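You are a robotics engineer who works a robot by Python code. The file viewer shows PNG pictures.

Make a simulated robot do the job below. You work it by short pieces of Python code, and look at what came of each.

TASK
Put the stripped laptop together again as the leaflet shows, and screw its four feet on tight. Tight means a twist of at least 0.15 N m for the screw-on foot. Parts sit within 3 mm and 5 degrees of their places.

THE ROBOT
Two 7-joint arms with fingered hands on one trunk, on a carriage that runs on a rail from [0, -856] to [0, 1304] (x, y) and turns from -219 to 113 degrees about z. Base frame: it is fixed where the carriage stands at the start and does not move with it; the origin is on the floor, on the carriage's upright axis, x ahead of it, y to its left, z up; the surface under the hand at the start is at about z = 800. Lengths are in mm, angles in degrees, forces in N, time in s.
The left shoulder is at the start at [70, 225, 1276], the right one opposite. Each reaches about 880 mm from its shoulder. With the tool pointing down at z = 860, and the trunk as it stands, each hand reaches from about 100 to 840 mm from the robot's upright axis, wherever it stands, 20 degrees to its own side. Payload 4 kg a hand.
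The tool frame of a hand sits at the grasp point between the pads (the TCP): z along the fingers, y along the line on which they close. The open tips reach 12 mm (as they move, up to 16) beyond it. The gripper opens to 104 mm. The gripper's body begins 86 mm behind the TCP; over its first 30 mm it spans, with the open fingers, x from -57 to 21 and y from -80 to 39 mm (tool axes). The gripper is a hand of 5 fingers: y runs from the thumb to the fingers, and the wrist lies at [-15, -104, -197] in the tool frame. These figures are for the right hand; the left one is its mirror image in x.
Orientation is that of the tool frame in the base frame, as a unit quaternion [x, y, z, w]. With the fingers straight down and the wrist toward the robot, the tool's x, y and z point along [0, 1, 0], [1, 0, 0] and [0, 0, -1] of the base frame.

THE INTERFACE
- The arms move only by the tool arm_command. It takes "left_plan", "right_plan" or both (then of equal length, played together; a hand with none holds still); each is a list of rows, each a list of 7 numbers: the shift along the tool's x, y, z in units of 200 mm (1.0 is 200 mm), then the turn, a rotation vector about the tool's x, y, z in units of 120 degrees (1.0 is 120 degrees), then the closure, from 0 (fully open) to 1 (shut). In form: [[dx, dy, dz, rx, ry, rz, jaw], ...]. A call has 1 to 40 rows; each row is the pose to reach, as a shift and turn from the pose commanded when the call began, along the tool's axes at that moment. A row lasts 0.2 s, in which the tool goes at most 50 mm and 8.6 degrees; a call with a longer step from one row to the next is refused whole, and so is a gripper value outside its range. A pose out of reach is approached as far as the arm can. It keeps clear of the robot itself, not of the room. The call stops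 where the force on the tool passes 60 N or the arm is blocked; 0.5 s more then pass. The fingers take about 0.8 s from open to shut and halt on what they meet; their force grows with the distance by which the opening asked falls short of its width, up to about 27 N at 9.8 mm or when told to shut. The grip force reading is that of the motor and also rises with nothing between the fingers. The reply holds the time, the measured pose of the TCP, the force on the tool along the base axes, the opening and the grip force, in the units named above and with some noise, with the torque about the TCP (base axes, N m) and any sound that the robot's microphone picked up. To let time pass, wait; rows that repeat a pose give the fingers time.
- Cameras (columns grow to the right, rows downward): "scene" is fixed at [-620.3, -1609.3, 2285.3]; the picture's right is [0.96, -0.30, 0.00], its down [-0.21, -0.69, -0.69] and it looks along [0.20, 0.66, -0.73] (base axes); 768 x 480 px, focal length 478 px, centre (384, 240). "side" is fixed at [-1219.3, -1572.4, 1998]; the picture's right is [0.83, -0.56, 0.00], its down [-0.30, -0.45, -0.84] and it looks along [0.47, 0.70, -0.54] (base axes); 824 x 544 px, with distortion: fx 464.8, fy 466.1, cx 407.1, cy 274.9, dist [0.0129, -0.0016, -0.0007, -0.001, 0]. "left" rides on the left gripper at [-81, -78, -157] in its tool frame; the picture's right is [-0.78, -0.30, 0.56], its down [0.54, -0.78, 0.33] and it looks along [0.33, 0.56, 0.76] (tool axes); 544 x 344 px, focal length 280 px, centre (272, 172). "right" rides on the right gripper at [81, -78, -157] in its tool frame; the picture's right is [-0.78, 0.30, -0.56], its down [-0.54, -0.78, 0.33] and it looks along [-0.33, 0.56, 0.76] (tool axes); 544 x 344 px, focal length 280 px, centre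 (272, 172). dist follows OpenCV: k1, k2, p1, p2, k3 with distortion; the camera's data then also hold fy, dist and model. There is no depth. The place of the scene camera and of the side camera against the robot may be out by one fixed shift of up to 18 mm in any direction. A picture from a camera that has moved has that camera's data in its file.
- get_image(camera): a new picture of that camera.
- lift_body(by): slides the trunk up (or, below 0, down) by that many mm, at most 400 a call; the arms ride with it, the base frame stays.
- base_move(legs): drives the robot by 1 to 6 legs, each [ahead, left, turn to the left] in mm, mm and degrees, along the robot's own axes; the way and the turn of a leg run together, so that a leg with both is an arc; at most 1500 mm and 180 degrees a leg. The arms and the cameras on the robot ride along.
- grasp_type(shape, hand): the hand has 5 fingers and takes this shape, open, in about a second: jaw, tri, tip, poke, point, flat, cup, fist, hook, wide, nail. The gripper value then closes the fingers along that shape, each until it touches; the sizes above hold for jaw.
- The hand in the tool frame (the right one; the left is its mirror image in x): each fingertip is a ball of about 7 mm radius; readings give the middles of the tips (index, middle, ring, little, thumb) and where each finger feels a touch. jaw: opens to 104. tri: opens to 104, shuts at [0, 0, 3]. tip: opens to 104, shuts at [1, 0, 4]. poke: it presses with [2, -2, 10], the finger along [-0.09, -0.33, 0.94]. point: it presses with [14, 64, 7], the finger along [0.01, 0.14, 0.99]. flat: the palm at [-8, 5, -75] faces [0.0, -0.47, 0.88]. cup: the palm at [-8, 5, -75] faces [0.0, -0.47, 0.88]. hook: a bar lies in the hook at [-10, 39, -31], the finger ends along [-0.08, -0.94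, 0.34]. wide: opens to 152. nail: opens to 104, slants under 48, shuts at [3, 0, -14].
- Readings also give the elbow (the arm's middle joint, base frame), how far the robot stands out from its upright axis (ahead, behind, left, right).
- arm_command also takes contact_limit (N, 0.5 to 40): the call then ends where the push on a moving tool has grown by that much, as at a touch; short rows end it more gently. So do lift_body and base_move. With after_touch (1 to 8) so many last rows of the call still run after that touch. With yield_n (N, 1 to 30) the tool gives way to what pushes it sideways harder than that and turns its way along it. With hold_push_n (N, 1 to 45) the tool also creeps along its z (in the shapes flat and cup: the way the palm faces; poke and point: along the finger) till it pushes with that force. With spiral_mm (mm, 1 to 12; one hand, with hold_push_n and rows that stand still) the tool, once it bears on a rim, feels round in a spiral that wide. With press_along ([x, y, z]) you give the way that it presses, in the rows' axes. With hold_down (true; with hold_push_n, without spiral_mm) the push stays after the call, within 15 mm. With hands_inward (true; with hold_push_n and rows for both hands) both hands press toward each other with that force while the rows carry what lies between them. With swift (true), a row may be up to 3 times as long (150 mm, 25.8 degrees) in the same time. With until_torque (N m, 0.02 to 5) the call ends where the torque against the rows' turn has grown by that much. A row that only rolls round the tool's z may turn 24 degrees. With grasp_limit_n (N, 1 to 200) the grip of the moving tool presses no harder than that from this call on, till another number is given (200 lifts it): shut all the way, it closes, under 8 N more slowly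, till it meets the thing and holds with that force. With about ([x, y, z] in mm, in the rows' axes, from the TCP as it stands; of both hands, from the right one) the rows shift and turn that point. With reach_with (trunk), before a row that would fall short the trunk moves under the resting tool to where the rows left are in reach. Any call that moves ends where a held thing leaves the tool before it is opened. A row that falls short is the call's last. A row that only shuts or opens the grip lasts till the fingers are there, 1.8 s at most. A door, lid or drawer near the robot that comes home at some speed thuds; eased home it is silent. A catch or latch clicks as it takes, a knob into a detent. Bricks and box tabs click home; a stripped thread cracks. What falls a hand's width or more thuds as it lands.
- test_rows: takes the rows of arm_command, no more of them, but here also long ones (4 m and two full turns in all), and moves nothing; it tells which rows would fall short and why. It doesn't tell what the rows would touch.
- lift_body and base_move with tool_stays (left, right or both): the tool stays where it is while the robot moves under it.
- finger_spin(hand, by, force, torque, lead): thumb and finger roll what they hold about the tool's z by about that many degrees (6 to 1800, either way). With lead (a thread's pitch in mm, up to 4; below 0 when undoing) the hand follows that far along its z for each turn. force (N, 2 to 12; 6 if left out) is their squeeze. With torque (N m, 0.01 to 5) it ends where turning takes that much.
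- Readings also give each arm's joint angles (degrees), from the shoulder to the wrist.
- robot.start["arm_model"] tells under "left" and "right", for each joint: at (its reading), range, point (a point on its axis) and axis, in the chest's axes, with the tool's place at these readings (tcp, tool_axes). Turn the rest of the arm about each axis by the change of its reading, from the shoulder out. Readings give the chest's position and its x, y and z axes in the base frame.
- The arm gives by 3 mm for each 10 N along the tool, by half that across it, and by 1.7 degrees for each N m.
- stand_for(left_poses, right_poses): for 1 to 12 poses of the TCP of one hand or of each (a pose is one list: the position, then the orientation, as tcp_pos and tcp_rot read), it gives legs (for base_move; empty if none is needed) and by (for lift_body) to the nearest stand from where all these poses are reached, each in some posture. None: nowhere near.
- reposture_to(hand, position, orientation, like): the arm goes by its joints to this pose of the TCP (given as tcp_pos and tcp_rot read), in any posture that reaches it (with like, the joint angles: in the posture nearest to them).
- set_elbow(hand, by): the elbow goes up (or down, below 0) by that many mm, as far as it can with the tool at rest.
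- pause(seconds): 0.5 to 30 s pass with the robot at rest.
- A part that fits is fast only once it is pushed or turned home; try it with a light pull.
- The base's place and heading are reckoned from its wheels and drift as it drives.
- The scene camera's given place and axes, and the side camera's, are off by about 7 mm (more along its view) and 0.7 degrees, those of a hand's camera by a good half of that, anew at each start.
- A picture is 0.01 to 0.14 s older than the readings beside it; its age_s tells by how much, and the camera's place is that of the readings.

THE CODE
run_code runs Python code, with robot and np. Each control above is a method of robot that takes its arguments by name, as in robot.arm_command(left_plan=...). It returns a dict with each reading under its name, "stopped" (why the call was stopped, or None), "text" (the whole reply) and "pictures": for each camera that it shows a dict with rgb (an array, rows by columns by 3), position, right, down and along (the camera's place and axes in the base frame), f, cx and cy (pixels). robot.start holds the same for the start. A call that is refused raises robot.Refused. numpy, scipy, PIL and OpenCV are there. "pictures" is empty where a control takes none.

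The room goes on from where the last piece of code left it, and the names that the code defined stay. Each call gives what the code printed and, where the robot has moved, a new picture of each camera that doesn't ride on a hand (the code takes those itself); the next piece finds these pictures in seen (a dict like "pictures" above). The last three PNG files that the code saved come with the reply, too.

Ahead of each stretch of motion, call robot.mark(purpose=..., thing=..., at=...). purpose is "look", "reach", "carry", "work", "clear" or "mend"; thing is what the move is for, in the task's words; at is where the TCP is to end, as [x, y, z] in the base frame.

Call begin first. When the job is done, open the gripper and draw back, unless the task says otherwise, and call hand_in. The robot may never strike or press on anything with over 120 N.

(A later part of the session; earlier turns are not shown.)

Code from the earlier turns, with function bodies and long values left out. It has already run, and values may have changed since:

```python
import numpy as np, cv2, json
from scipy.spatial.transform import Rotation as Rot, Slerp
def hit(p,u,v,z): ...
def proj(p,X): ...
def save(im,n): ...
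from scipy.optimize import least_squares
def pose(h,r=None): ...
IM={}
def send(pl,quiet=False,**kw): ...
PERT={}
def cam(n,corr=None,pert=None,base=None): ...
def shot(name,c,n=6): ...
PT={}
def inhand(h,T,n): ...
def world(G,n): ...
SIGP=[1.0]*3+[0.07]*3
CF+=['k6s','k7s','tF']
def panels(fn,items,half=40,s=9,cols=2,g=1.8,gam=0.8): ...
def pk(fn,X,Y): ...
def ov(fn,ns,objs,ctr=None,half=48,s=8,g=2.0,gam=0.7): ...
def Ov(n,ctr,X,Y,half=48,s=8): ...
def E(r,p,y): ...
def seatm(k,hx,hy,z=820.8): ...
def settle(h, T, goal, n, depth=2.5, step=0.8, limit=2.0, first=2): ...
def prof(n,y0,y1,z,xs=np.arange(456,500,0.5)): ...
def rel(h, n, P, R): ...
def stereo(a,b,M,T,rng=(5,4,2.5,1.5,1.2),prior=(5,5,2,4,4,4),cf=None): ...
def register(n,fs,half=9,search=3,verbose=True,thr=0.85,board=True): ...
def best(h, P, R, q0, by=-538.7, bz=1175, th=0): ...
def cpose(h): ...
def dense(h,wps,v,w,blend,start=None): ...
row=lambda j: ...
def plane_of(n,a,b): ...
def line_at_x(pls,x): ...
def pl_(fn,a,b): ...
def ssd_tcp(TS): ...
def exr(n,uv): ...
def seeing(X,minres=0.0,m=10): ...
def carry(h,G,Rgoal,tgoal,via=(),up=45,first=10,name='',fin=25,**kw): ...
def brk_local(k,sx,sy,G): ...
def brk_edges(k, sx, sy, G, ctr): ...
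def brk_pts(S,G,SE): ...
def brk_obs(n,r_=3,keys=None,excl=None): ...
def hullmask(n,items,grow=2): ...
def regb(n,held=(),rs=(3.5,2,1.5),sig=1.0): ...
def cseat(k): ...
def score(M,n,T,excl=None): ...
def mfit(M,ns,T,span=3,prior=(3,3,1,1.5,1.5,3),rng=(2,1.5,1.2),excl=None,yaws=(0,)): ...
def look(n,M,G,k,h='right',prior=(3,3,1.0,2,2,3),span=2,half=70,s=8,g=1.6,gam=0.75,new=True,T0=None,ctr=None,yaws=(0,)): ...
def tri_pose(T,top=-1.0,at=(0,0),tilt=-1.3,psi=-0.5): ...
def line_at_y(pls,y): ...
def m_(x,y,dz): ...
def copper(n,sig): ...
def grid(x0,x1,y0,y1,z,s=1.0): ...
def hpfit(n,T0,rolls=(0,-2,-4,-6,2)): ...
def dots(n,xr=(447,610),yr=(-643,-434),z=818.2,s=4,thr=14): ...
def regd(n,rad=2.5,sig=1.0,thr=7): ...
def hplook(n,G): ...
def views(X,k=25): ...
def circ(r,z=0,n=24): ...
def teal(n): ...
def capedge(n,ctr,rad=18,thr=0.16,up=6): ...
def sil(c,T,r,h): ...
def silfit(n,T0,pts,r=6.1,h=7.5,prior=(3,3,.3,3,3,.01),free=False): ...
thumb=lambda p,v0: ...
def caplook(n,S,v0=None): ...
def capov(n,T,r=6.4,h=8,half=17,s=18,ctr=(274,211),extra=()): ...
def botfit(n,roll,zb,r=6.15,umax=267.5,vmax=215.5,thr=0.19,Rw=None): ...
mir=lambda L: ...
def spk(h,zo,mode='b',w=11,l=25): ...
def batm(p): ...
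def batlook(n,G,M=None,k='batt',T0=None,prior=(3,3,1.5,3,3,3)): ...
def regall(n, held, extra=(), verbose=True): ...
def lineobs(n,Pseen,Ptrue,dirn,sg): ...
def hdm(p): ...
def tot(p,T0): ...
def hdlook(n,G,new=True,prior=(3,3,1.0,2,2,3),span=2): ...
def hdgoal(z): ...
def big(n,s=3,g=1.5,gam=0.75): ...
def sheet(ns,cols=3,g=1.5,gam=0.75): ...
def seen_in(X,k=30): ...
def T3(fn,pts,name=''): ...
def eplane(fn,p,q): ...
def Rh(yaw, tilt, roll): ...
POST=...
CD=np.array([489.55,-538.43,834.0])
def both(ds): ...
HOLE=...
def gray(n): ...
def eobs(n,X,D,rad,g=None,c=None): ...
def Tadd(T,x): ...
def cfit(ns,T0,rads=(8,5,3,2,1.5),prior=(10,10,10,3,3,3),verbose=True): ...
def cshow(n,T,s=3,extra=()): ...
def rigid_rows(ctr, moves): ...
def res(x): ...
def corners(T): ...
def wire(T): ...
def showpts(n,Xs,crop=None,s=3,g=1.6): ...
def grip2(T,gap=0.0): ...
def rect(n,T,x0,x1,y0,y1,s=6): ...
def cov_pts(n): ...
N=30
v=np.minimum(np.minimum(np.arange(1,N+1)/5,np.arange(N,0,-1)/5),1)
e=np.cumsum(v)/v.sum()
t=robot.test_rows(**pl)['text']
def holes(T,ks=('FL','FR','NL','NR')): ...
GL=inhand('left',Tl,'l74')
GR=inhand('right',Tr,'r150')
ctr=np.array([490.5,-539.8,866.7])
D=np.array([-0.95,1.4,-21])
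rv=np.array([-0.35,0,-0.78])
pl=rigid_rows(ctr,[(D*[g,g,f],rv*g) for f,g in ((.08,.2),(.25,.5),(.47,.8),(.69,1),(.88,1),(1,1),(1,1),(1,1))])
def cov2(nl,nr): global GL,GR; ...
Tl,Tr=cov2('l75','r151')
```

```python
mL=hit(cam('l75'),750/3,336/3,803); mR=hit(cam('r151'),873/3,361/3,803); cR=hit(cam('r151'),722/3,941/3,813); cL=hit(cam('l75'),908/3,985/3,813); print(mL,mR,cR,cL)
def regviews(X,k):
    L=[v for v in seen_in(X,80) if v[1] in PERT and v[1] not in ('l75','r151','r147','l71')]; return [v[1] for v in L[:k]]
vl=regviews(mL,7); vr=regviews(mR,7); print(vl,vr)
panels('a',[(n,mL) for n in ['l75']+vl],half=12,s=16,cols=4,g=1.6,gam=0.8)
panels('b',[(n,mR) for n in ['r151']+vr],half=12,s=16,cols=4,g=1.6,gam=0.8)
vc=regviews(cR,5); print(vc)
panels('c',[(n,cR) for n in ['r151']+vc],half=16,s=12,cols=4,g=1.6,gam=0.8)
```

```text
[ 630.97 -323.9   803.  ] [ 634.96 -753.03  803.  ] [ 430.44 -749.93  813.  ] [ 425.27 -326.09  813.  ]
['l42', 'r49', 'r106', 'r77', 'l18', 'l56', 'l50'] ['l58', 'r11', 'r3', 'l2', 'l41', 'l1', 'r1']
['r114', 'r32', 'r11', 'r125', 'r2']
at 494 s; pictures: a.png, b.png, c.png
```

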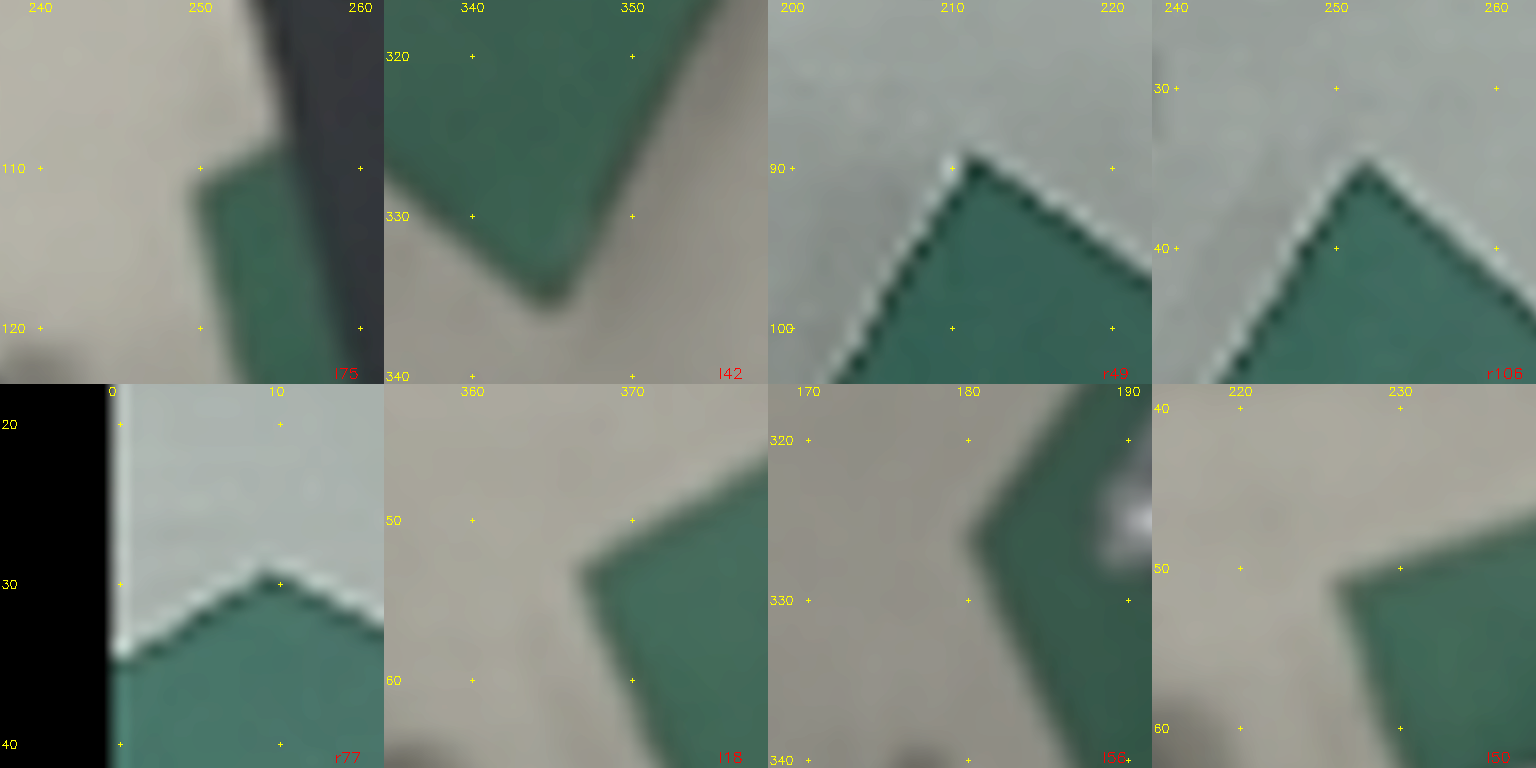

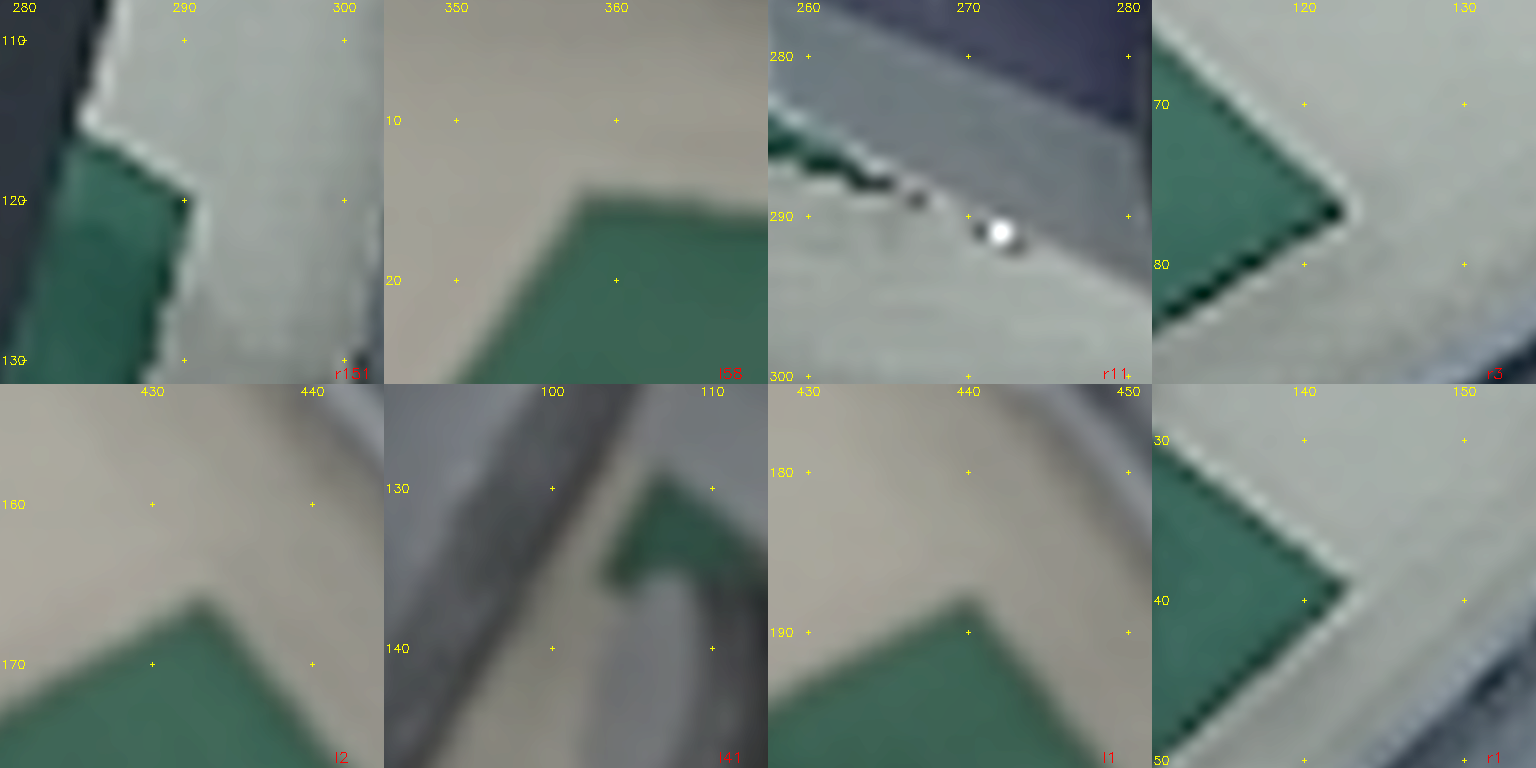

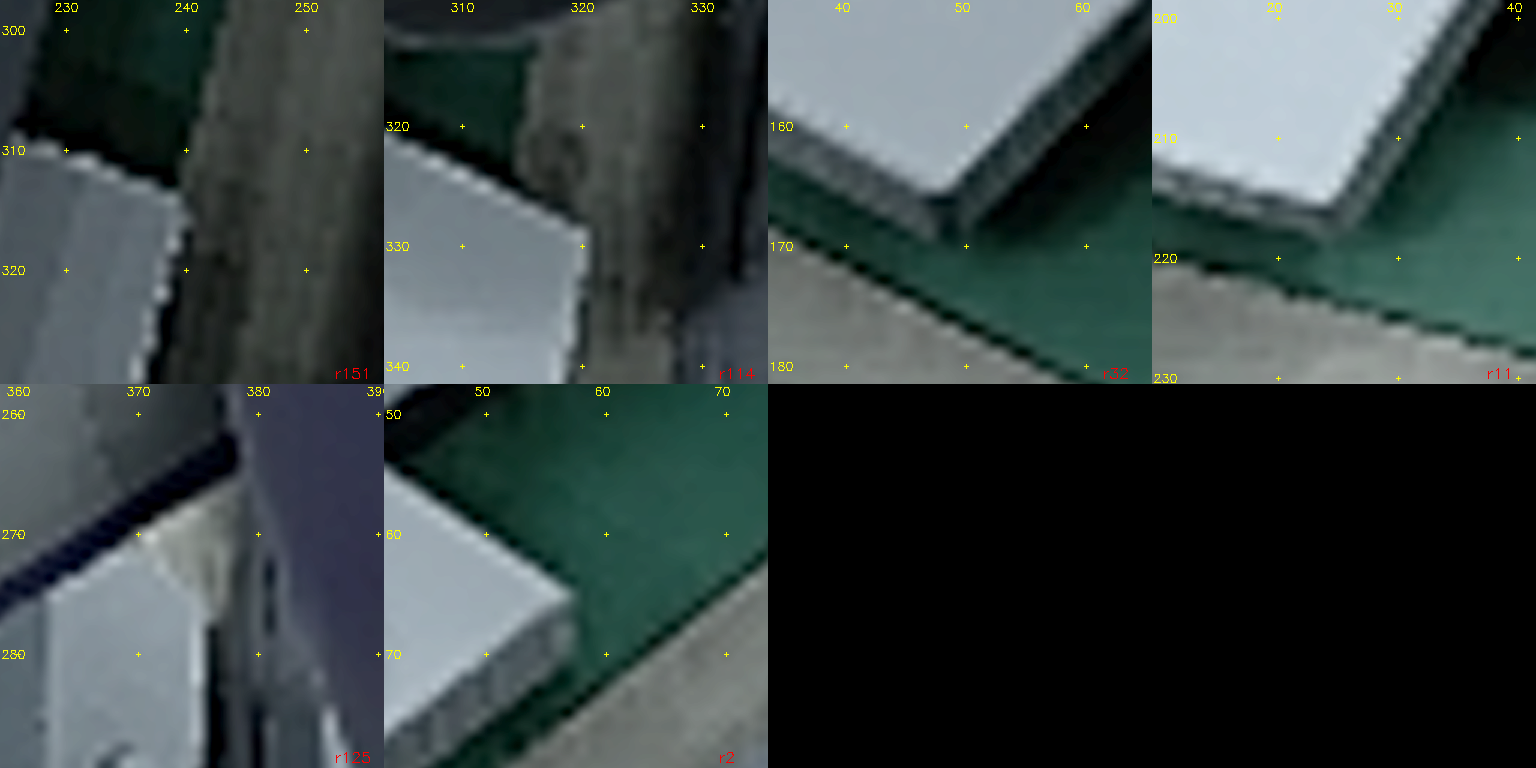

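```python
ML=T3('a',[(553,324),(968,148),(1365,155),(270,570),(574,568),(962,539),(1330,578)],'mat L')
MR=T3('b',[(582,188),(1350,210),(205,592),(970,592),(1354,580)],'mat R')
CR=T3('c',[(591,230),(947,196),(1335,205),(206,602),(574,597)],'clamp R')
print('now L',hit(*pk('a',190,187),ML[2])-ML,'R',hit(*pk('b',198,193),MR[2])-MR,'clamp',hit(*pk('c',187,197),CR[2])-CR)
print('sym',(ML+MR)/2-CD, ML-MR)
```

```text
mat L [ 634.8 -323.3  801.6] [[0.5, -0.2], [0.1, 0.5], [-0.4, 0.8], [0.1, -0.5], [-0.2, -0.1], [-0.6, -0.1], [0.1, -0.1]]
mat R [ 634.7 -753.3  803.2] [[0.4, 0.5], [-0.2, -0.6], [0.3, -0.1], [0.1, -0.2], [-0.1, 0.0]]
clamp R [ 429.4 -750.5  812.9] [[-0.1, -0.3], [-1.0, -0.3], [-1.0, 0.2], [-0.4, -0.6], [0.3, -0.3]]
now L [-0.95  0.31  0.  ] R [1.12 0.63 0.  ] clamp [0.77 0.85 0.  ]
sym [145.19   0.16 -31.6 ] [  0.11 430.    -1.52]
at 494 s; pictures: none, as the robot has not moved
```

```python
def land_pts(n):
    s=1 if IM[n]['cam']=='left' else -1; ym=-538.38+s*215; yc=-538.4+s*212.1; S=[]; zm=802.6
    for x in np.r_[np.arange(612,633,2.5),np.arange(470,550,6) if s>0 else np.arange(445,495,5)]: S.append(([x,ym,zm],[1,0,0]))
    for d in np.arange(1.5,4.6 if s>0 else 7.6,0.75): S.append(([634.7,ym-s*d,zm],[0,1,0]))
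    if s<0:
        for d in np.arange(1.5,9,1.2): S.append(([429.45,yc+d,813],[0,1,0]))
        for x in np.arange(414,428,2): S.append(([x,yc,813],[1,0,0]))
    for d in np.arange(1.2,5 if s>0 else 7,0.9): S.append(([589.6,yc-s*d,813],[0,1,0]))
    return np.array([a[0] for a in S]),np.array([a[1] for a in S],float)
def joint(nl,nr,T0,sig=1.0):
    x=np.zeros(18); ns=(nl,nr); G_={n:gray(n) for n in ns}
    for rad in (3,2,1.5):
        T=Tadd(T0,x[:6]); obs=[]
        for i,n in enumerate(ns):
            c=cam(n,pert=x[6+6*i:12+6*i]); Tn=world(GL if i==0 else GR,n); X,D,K=cov_pts(n)
            q,nn,ok=eobs(n,X@Tn[0].T+Tn[1],D@Tn[0].T,1.2,G_[n],cam(n)); L,DL=land_pts(n); q2,n2,ok2=eobs(n,L,DL,rad,G_[n],c)
            obs.append((n,X[ok],q[ok],nn[ok],L[ok2],q2[ok2],n2[ok2]))
        def res(x):
            T=Tadd(T0,x[:6]); o=[]
            for i,(n,X,q,nn,L,q2,n2) in enumerate(obs):
                c=cam(n,pert=x[6+6*i:12+6*i]); o+=[((proj(c,X@T[0].T+T[1])-q)*nn).sum(1),((proj(c,L)-q2)*n2).sum(1)]
            e=np.concatenate(o); sc=0.5; return np.r_[np.sign(e)*sc*np.sqrt(np.log1p((e/sc)**2))/0.5,x[6:]/np.tile(np.array(SIGP)*sig,2)]
        s=least_squares(res,x); x=s.x
    T=Tadd(T0,x[:6]); J=s.jac; cov=np.linalg.inv(J.T@J)
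    print('joint t',(T[1]-CD).round(2),'rpy',Rot.from_matrix(T[0]).as_euler('xyz',degrees=True).round(2),'sd',np.sqrt(np.diag(cov))[:6].round(2),'cams',x[6:].round(2)); print(holes(T))
    return T,x
print(SIGP)
TJ,xj=joint('l75','r151',(np.eye(3),(Tl[1]+Tr[1])/2))
def lshow(n,x,T,crop,s=6):
    im=big(n,s,1.8,0.7).copy(); c=cam(n,pert=x)
    for u,v in proj(c,land_pts(n)[0]): cv2.circle(im,(int((u+.5)*s),int((v+.5)*s)),1,(255,0,0),-1)
    for u,v in proj(c,cov_pts(n)[0]@T[0].T+T[1]): cv2.circle(im,(int((u+.5)*s),int((v+.5)*s)),1,(255,0,255),-1)
    return im[crop[1]*s:crop[3]*s,crop[0]*s:crop[2]*s]
save(np.hstack([lshow('l75',xj[6:12],TJ,(220,60,340,344),5),lshow('r151',xj[12:],TJ,(200,60,320,344),5)]),'a.png')
```

```text
[1.0, 1.0, 1.0, 0.07, 0.07, 0.07]
joint t [ 0.96  0.43 11.67] rpy [ 0.56 -0.51 -0.11] sd [0.25 0.14 0.27 0.08 0.08 0.06] cams [ 0.14 -0.83 -0.77 -0.01 -0.01  0.02  0.37  1.02  0.14 -0.01  0.02  0.12]
{'FL': [1.3, 0.2, 14.3], 'FR': [0.5, 0.2, 11.0], 'NL': [1.3, 0.6, 12.4], 'NR': [0.7, 0.7, 9.0]}
at 494 s; pictures: a.png
```

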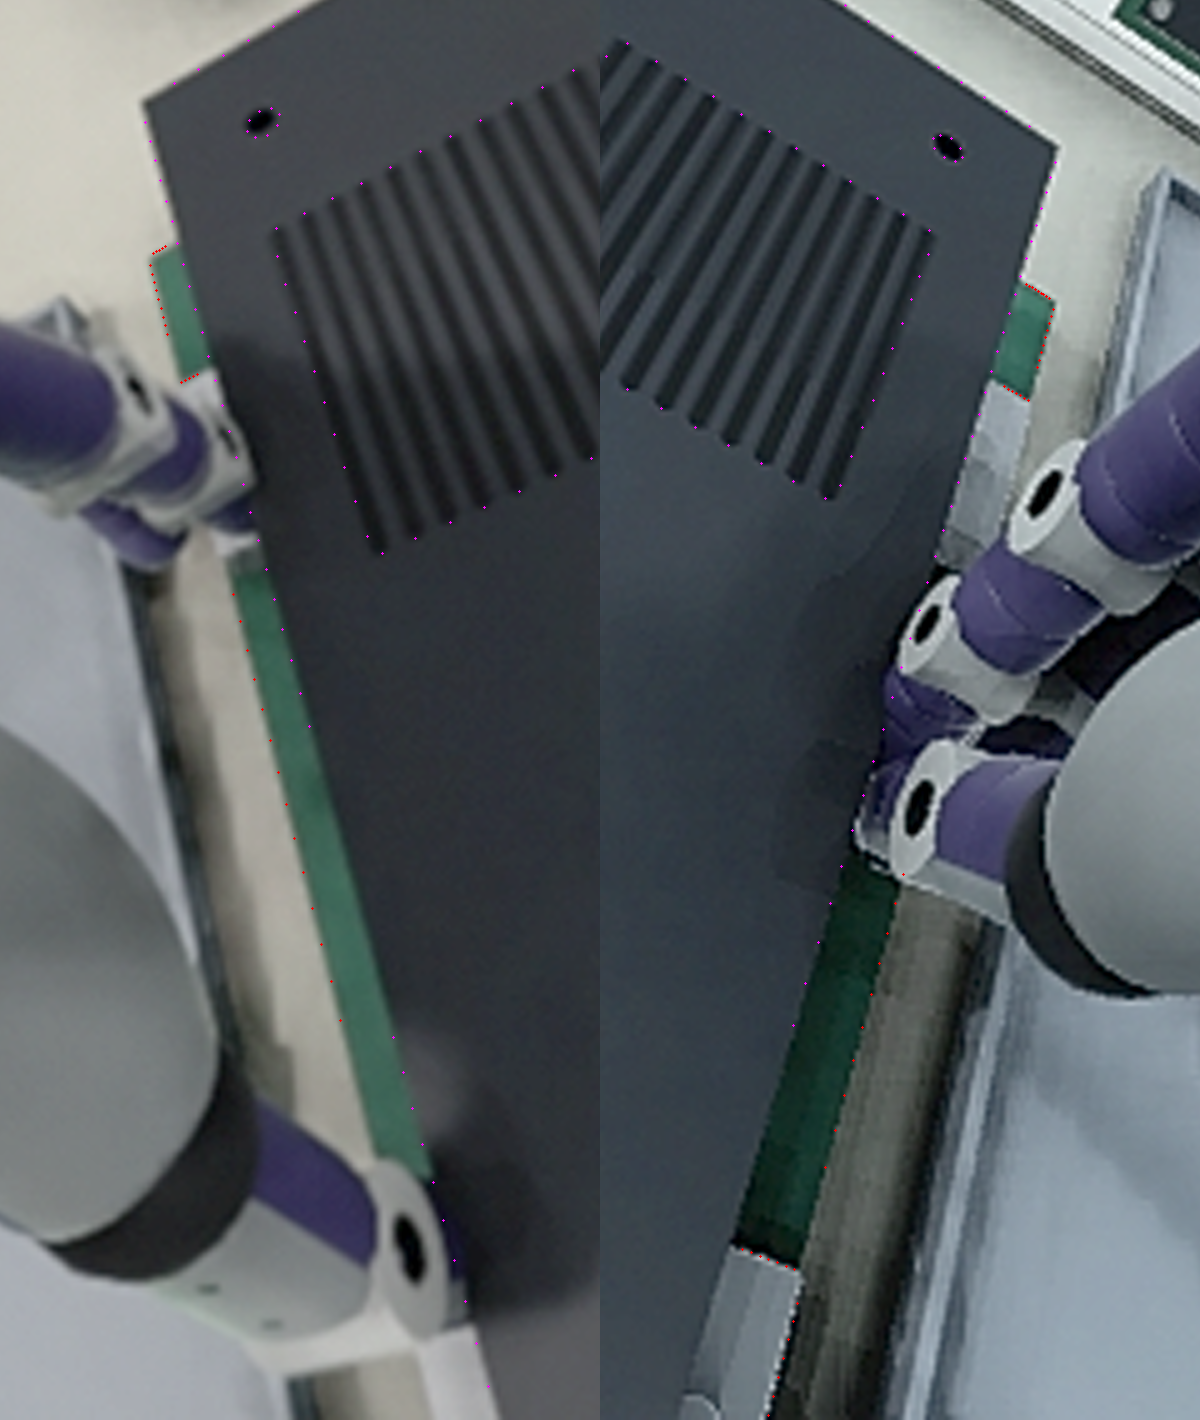

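```python
ctr=TJ[1]; D=np.array([-1.05,-0.43,-7.4]); rv=np.array([-0.56,0.5,0.12])
pl=rigid_rows(ctr,[(D*[g,g,f],rv*g) for f,g in ((.1,.6),(.25,1),(.45,1),(.65,1),(.83,1),(1,1),(1,1),(1,1),(1,1))])
robot.mark(purpose='carry',thing='cover',at=(pose('right')[0]+[-1,0,-11]).tolist())
r=send(pl,hold_push_n=18,hands_inward=True)
shot('l76','left',3); shot('r152','right',3)
Tl,Tr=cov2('l76','r152'); TJ,xj=joint('l76','r152',(np.eye(3),(Tl[1]+Tr[1])/2))
panels('a',[('l76',Tl[0]@HOLE['FL']+Tl[1]),('r152',Tr[0]@HOLE['FR']+Tr[1])],half=10,s=30,g=2.2,gam=0.6)
```

```text
t=496.7 stopped=None
 left [ 488.  -339.   829.7] yaw 5.6 tilt 9.0 F [0.9, 17.9, -0.9] T [0.1, -0.03, 0.53] gap 90.1 grip 0.0 q [51, 56, -88, 114, 20, -56, 88]
 right [ 484.4 -741.1  834.5] yaw -2.1 tilt 10.0 F [-1.5, -17.3, -2.3] T [-0.1, 0.02, -0.11] gap 0.0 grip 3.7 q [41, 58, -81, 117, 6, -55, 88]
  | left_mean force: [1.2, 18.34, -1.15]
  | left_touch: [[-13.0, 52.3, 5.7], -, -, -, [-4.1, -56.9, -0.3]]
  | right_mean force: [-1.05, -18.08, -1.64]
  | right_touch: [[8.0, 6.1, 7.9], -, -, -, -]
  | left joints allow a turn about the tool's z of: [60.0, -120.0]
  | right joints allow a turn about the tool's z of: [110.0, -330.0]
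cfit ['l76'] t [ 490.46 -538.65  837.6 ] rpy [-0.31  0.31  0.12] med 0.08 111
cfit ['r152'] t [ 487.07 -538.03  839.46] rpy [-0.12  0.6   0.3 ] med 0.08 112
{'FL': [0.5, 0.0, 2.1], 'NL': [0.6, -0.4, 3.3]} {'FR': [-1.7, 0.9, 4.6], 'NR': [-1.6, -0.2, 7.0]}
joint t [-0.79 -0.19  4.32] rpy [-0.24  0.41  0.1 ] sd [0.23 0.14 0.25 0.07 0.08 0.05] cams [ 0.01  1.01 -1.19  0.    0.01  0.04  0.29 -0.06  0.68 -0.01  0.08  0.1 ]
{'FL': [-1.1, 0.0, 2.8], 'FR': [-0.6, -0.1, 4.3], 'NL': [-1.1, -0.4, 4.4], 'NR': [-0.5, -0.4, 5.8]}
at 498 s; pictures: scene, side, a.png
```

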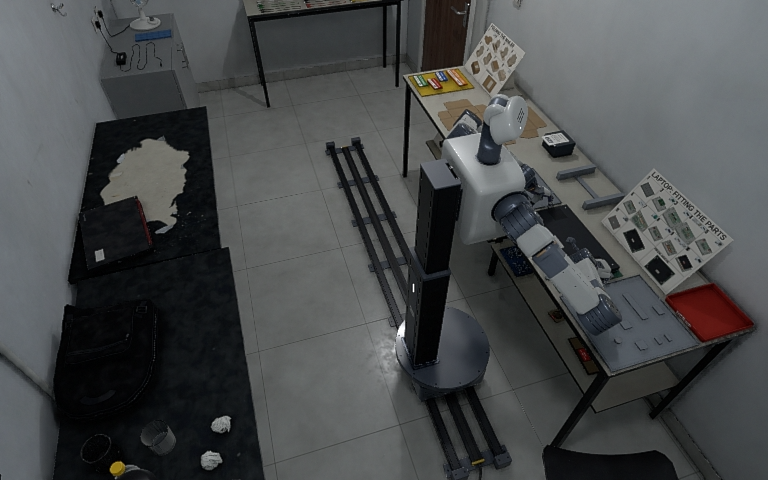

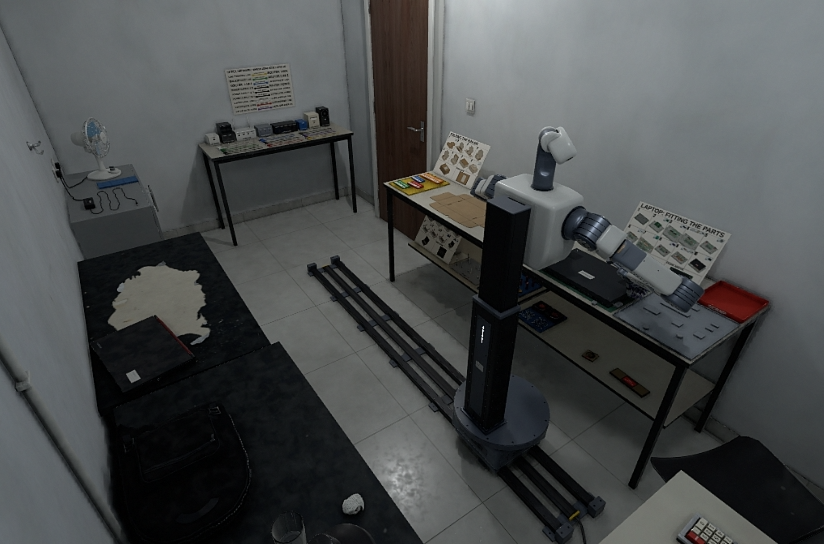

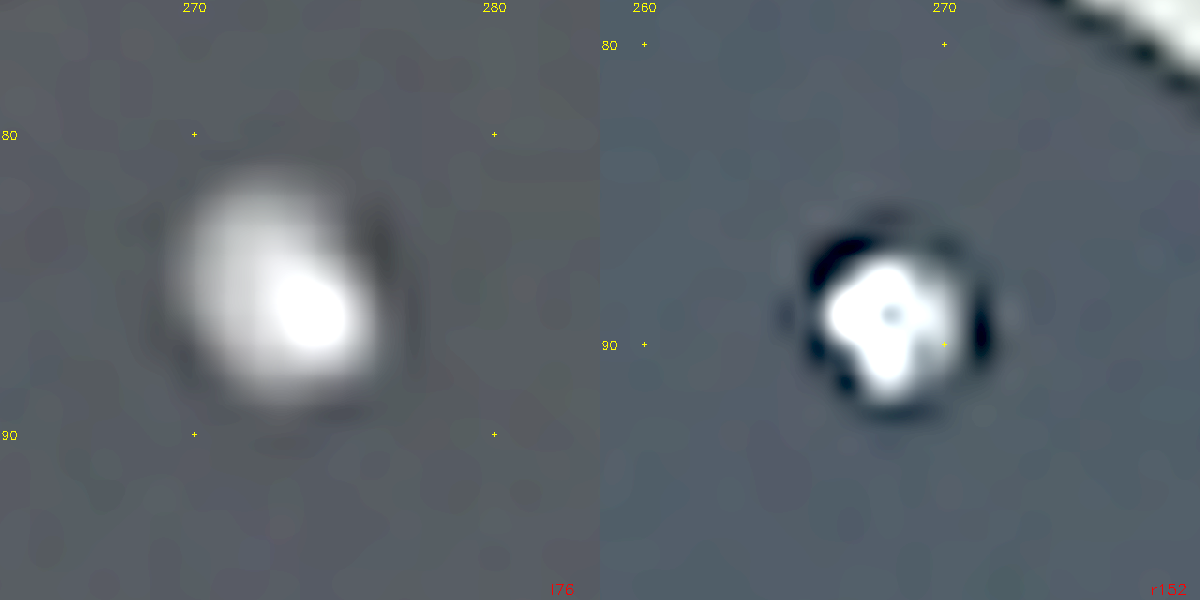

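```python
ctr=TJ[1]; D=np.array([0.3,0.1,-5.2]); rv=np.array([0.24,-0.4,-0.05])
pl=rigid_rows(ctr,[(D*[g,g,f],rv*g) for f,g in ((.2,.5),(.45,1),(.7,1),(.88,1),(1,1),(1,1),(1,1),(1,1))])
r=send(pl,hold_push_n=12,hands_inward=True)
shot('l77','left',3); shot('r153','right',3)
Tl,Tr=cov2('l77','r153'); TJ,xj=joint('l77','r153',(np.eye(3),(Tl[1]+Tr[1])/2))
panels('a',[('l77',Tl[0]@HOLE['FL']+Tl[1]),('r153',Tr[0]@HOLE['FR']+Tr[1])],half=10,s=30,g=2.2,gam=0.6)
```

```text
t=502.2 stopped=None
 left [ 487.8 -338.3  826.1] yaw 4.8 tilt 9.0 F [2.1, 10.9, -1.6] T [0.07, 0.04, 0.31] gap 89.3 grip 0.0 q [51, 56, -88, 113, 19, -55, 88]
 right [ 483.6 -741.7  828.6] yaw -2.1 tilt 10.7 F [-1.6, -12.2, -0.2] T [-0.05, 0.0, -0.07] gap 0.0 grip 3.8 q [40, 58, -81, 116, 4, -54, 90]
  | left_mean force: [1.96, 12.58, -1.03]
  | left_touch: [[-13.4, 52.5, 5.9], -, -, -, [-5.1, -57.2, 0.9]]
  | right_mean force: [-0.79, -12.13, -0.35]
  | right_touch: [[7.4, 5.4, 8.6], -, -, -, -]
  | left joints allow a turn about the tool's z of: [60.0, -120.0]
  | right joints allow a turn about the tool's z of: [110.0, -330.0]
cfit ['l77'] t [ 488.16 -538.69  833.37] rpy [-0.12 -0.05  0.11] med 0.08 110
cfit ['r153'] t [ 487.77 -538.7   836.03] rpy [0.2  0.13 0.3 ] med 0.09 112
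{'FL': [-1.7, -0.0, -0.9], 'NL': [-1.7, -0.4, -1.1]} {'FR': [-1.0, 0.2, 1.2], 'NR': [-0.9, -0.8, 1.7]}
joint t [-0.95 -0.37  0.06] rpy [ 0.03 -0.05  0.12] sd [0.23 0.13 0.25 0.07 0.08 0.05] cams [-0.41 -0.69 -0.52  0.04 -0.01  0.02 -0.59  0.64  0.63 -0.01  0.06  0.09]
{'FL': [-1.3, -0.1, 0.2], 'FR': [-0.7, -0.2, 0.1], 'NL': [-1.2, -0.6, 0.1], 'NR': [-0.6, -0.6, -0.1]}
at 504 s; pictures: scene, side, a.png
```

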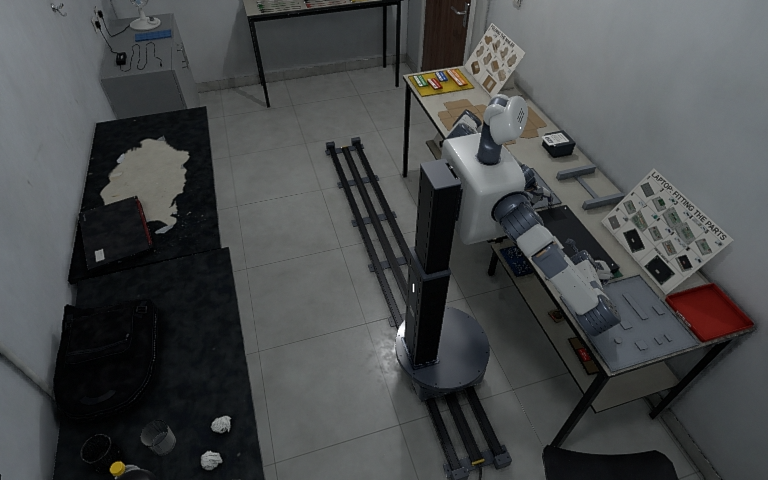

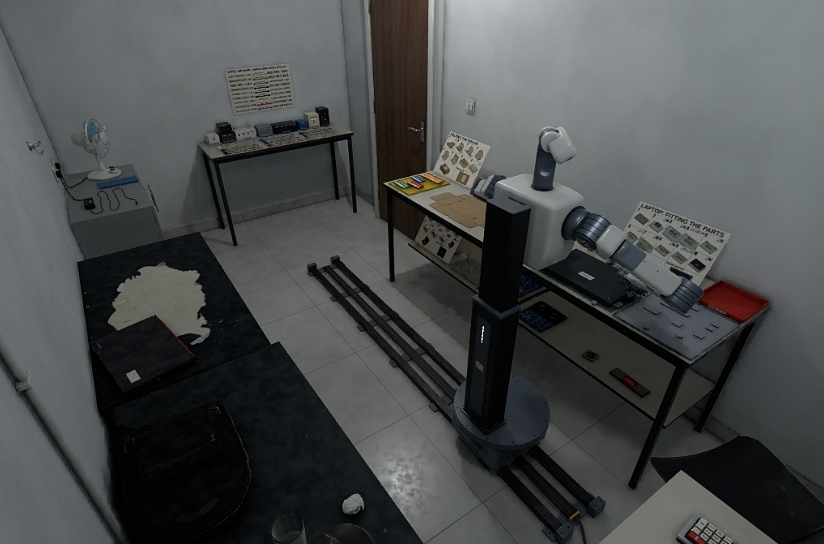

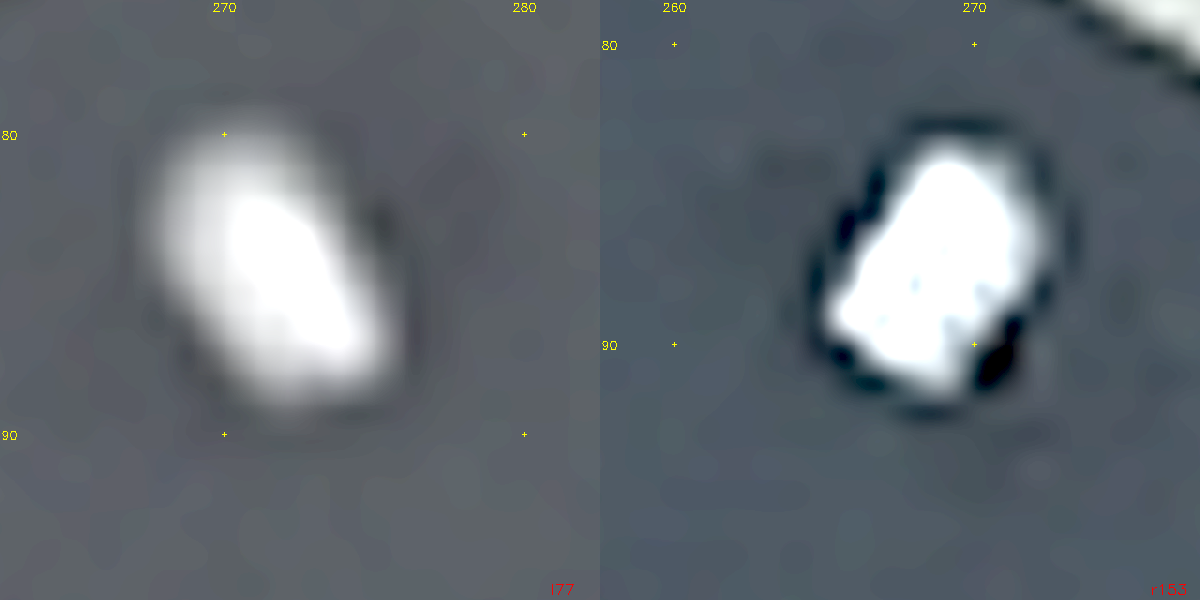

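```python
FT0={'A':(632,-710,808),'B':(345,-675,808),'C':(366,-894,810),'D':(426,-1000,810)}
FV={}
for k,X in FT0.items():
    L=seen_in(X,12); print(k,[(v[1],v[0]) for v in L]); FV[k]=[v[1] for v in L]
panels('a',[(n,FT0[k]) for k in 'AB' for n in (FV[k]+FV[k]*6)[:8]],half=32,s=6,cols=4,g=1.8,gam=0.7)
panels('b',[(n,FT0[k]) for k in 'CD' for n in (FV[k]+FV[k]*6)[:8]],half=32,s=6,cols=4,g=1.8,gam=0.7)
```

```text
A [('l16', 242), ('r116', 255), ('l58', 260), ('r114', 297), ('r153', 300), ('l23', 302), ('r127', 314), ('r150', 315), ('l56', 327), ('l25', 336), ('r126', 336), ('r145', 349)]
B [('r32', 306), ('l27', 790), ('l26a', 792)]
C [('r103', 200), ('r2', 356), ('r1', 448), ('l26a', 996), ('l27', 1006)]
D [('r93', 154), ('r63', 163), ('r58', 185), ('r60', 223), ('r81', 259), ('r2', 396), ('r1', 481), ('l41', 748), ('l26a', 1098), ('l27', 1111)]
at 504 s; pictures: a.png, b.png
```

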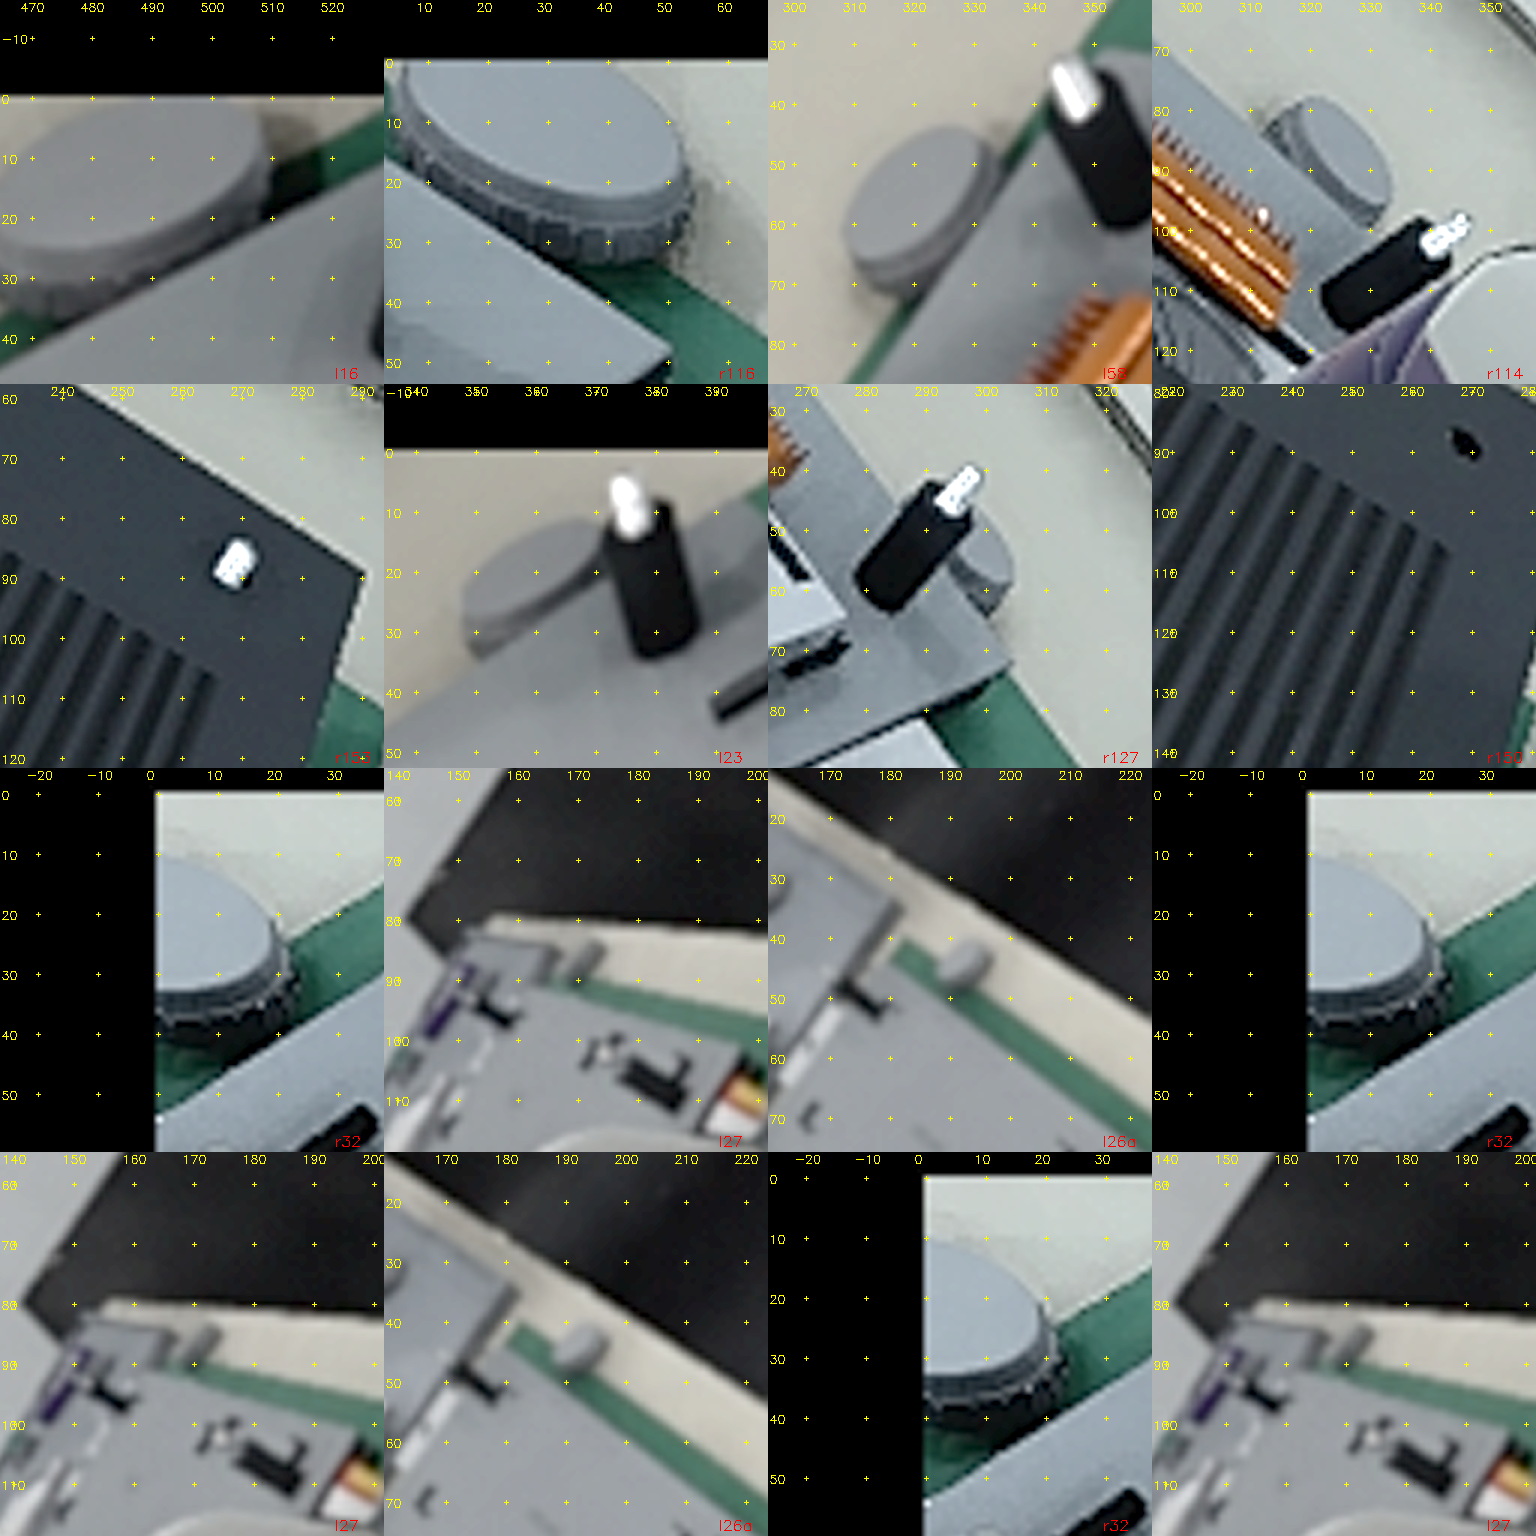

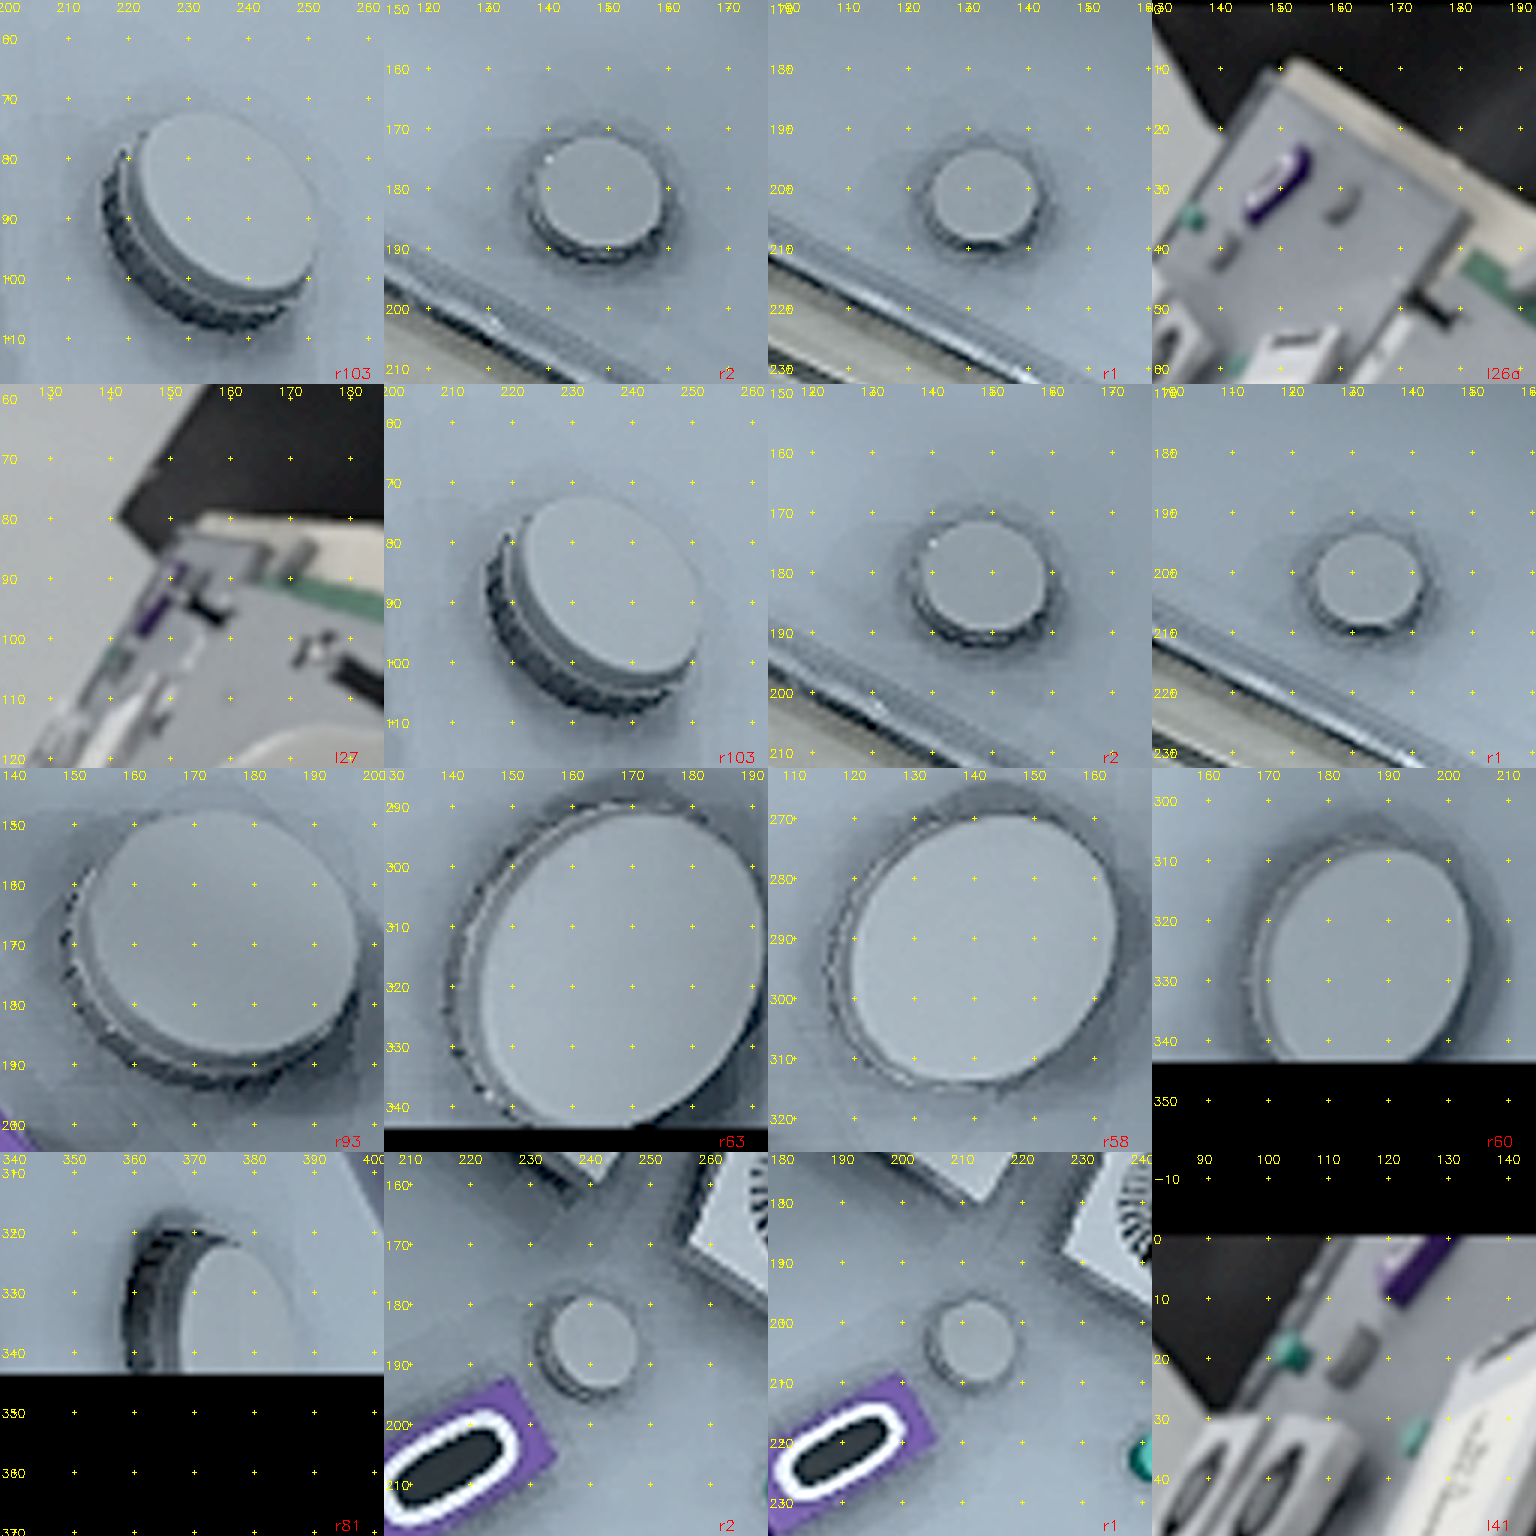

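```python
FA=T3('a',[(922,192),(1337,152),(535,568),(545,122)],'A top'); FC=T3('b',[(230,202),(600,191),(984,195)],'C top'); FD=T3('b',[(226,930),(622,970),(985,950),(1365,961),(594,1341),(977,1341)],'D top')
def circ_pts(c,r,z,a0=0,a1=360,n=48):
    a=np.radians(np.linspace(a0,a1,n,endpoint=False)); return np.c_[c[0]+r*np.cos(a),c[1]+r*np.sin(a),np.full(n,z)],np.c_[-np.sin(a),np.cos(a),0*a]
def ring_fit(ns,c0,r0,fixr=False,fixz=False,rads=(2.5,1.5,1.2)):
    x=np.r_[c0,r0]
    for rad in rads:
        obs=[]
        for n in ns:
            X,D=circ_pts(x,x[3],x[2]); q,nn,ok=eobs(n,X,D,rad); obs.append((cam(n),ok,q,nn))
        def res(y):
            X,_=circ_pts(y,y[3],y[2]); e=np.concatenate([((proj(c,X)-q)*nn).sum(1)[ok] for c,ok,q,nn in obs]); return np.r_[np.sign(e)*.4*np.sqrt(np.log1p((e/.4)**2)),(y[3]-r0)*(30 if fixr else .01),(y[2]-c0[2])*(30 if fixz else .01)]
        x=least_squares(res,x).x
    return x
xD=ring_fit(['r93','r63','r58','r60','r2'],FD,11.8); xC=ring_fit(['r103','r2','r1'],FC,11.8); xA=ring_fit(['l58','r114','r116','l16'],FA,11.8); print(xD,xC,xA)
def fshow(n,x,rings,half=32,s=9):
    c=cam(n); u0,v0=np.round(proj(c,np.r_[x[:2],x[2]-3])).astype(int)-half; im=big(n,s,1.8,0.7); im=np.pad(im,((half*s*2,)*2,(half*s*2,)*2,(0,0)))[(v0+2*half)*s:(v0+4*half)*s,(u0+2*half)*s:(u0+4*half)*s].copy()
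    for r_,dz in rings:
        for u,v in proj(c,circ_pts(x,r_,x[2]+dz,n=72)[0]): cv2.circle(im,(int((u-u0+.5)*s),int((v-v0+.5)*s)),1,(255,0,255),-1)
    return im
RG=[(xD[3],0),(13,-3),(13,-9)]
save(np.vstack([np.hstack([fshow('r93',xD,RG),fshow('r103',xC,RG),fshow('r81',xD,RG)]),np.hstack([fshow('r116',xA,RG),fshow('l58',xA,RG),fshow('r114',xA,RG)])]),'a.png')
for n in ('r32','r33','r39','r11','r12','r27'):
    if n in IM: print(n,proj(cam(n),np.array([340,-675,812.])))
```

```text
A top [ 635.1 -705.   811.4] [[-0.7, 1.6], [1.5, 0.6], [-0.5, 0.3], [0.2, 0.5]]
C top [ 367.4 -897.2  814.3] [[-0.6, -0.2], [0.3, -0.1], [0.0, -0.1]]
D top [  426.9 -1000.8   815.2] [[-0.5, 0.8], [-1.2, -1.2], [0.5, 0.7], [1.2, 0.3], [0.2, -0.1], [-0.2, -0.2]]
[  427.48 -1000.71   814.81    11.11] [ 367.17 -897.42  815.1    10.97] [ 635.48 -704.83  810.01   12.17]
r32 [-2.94 19.27]
r33 [-2.55 18.93]
r39 [-2.87 19.46]
r11 [-69.89  62.69]
r12 [-70.22  62.16]
r27 [-70.67  62.18]
at 504 s; pictures: a.png
```

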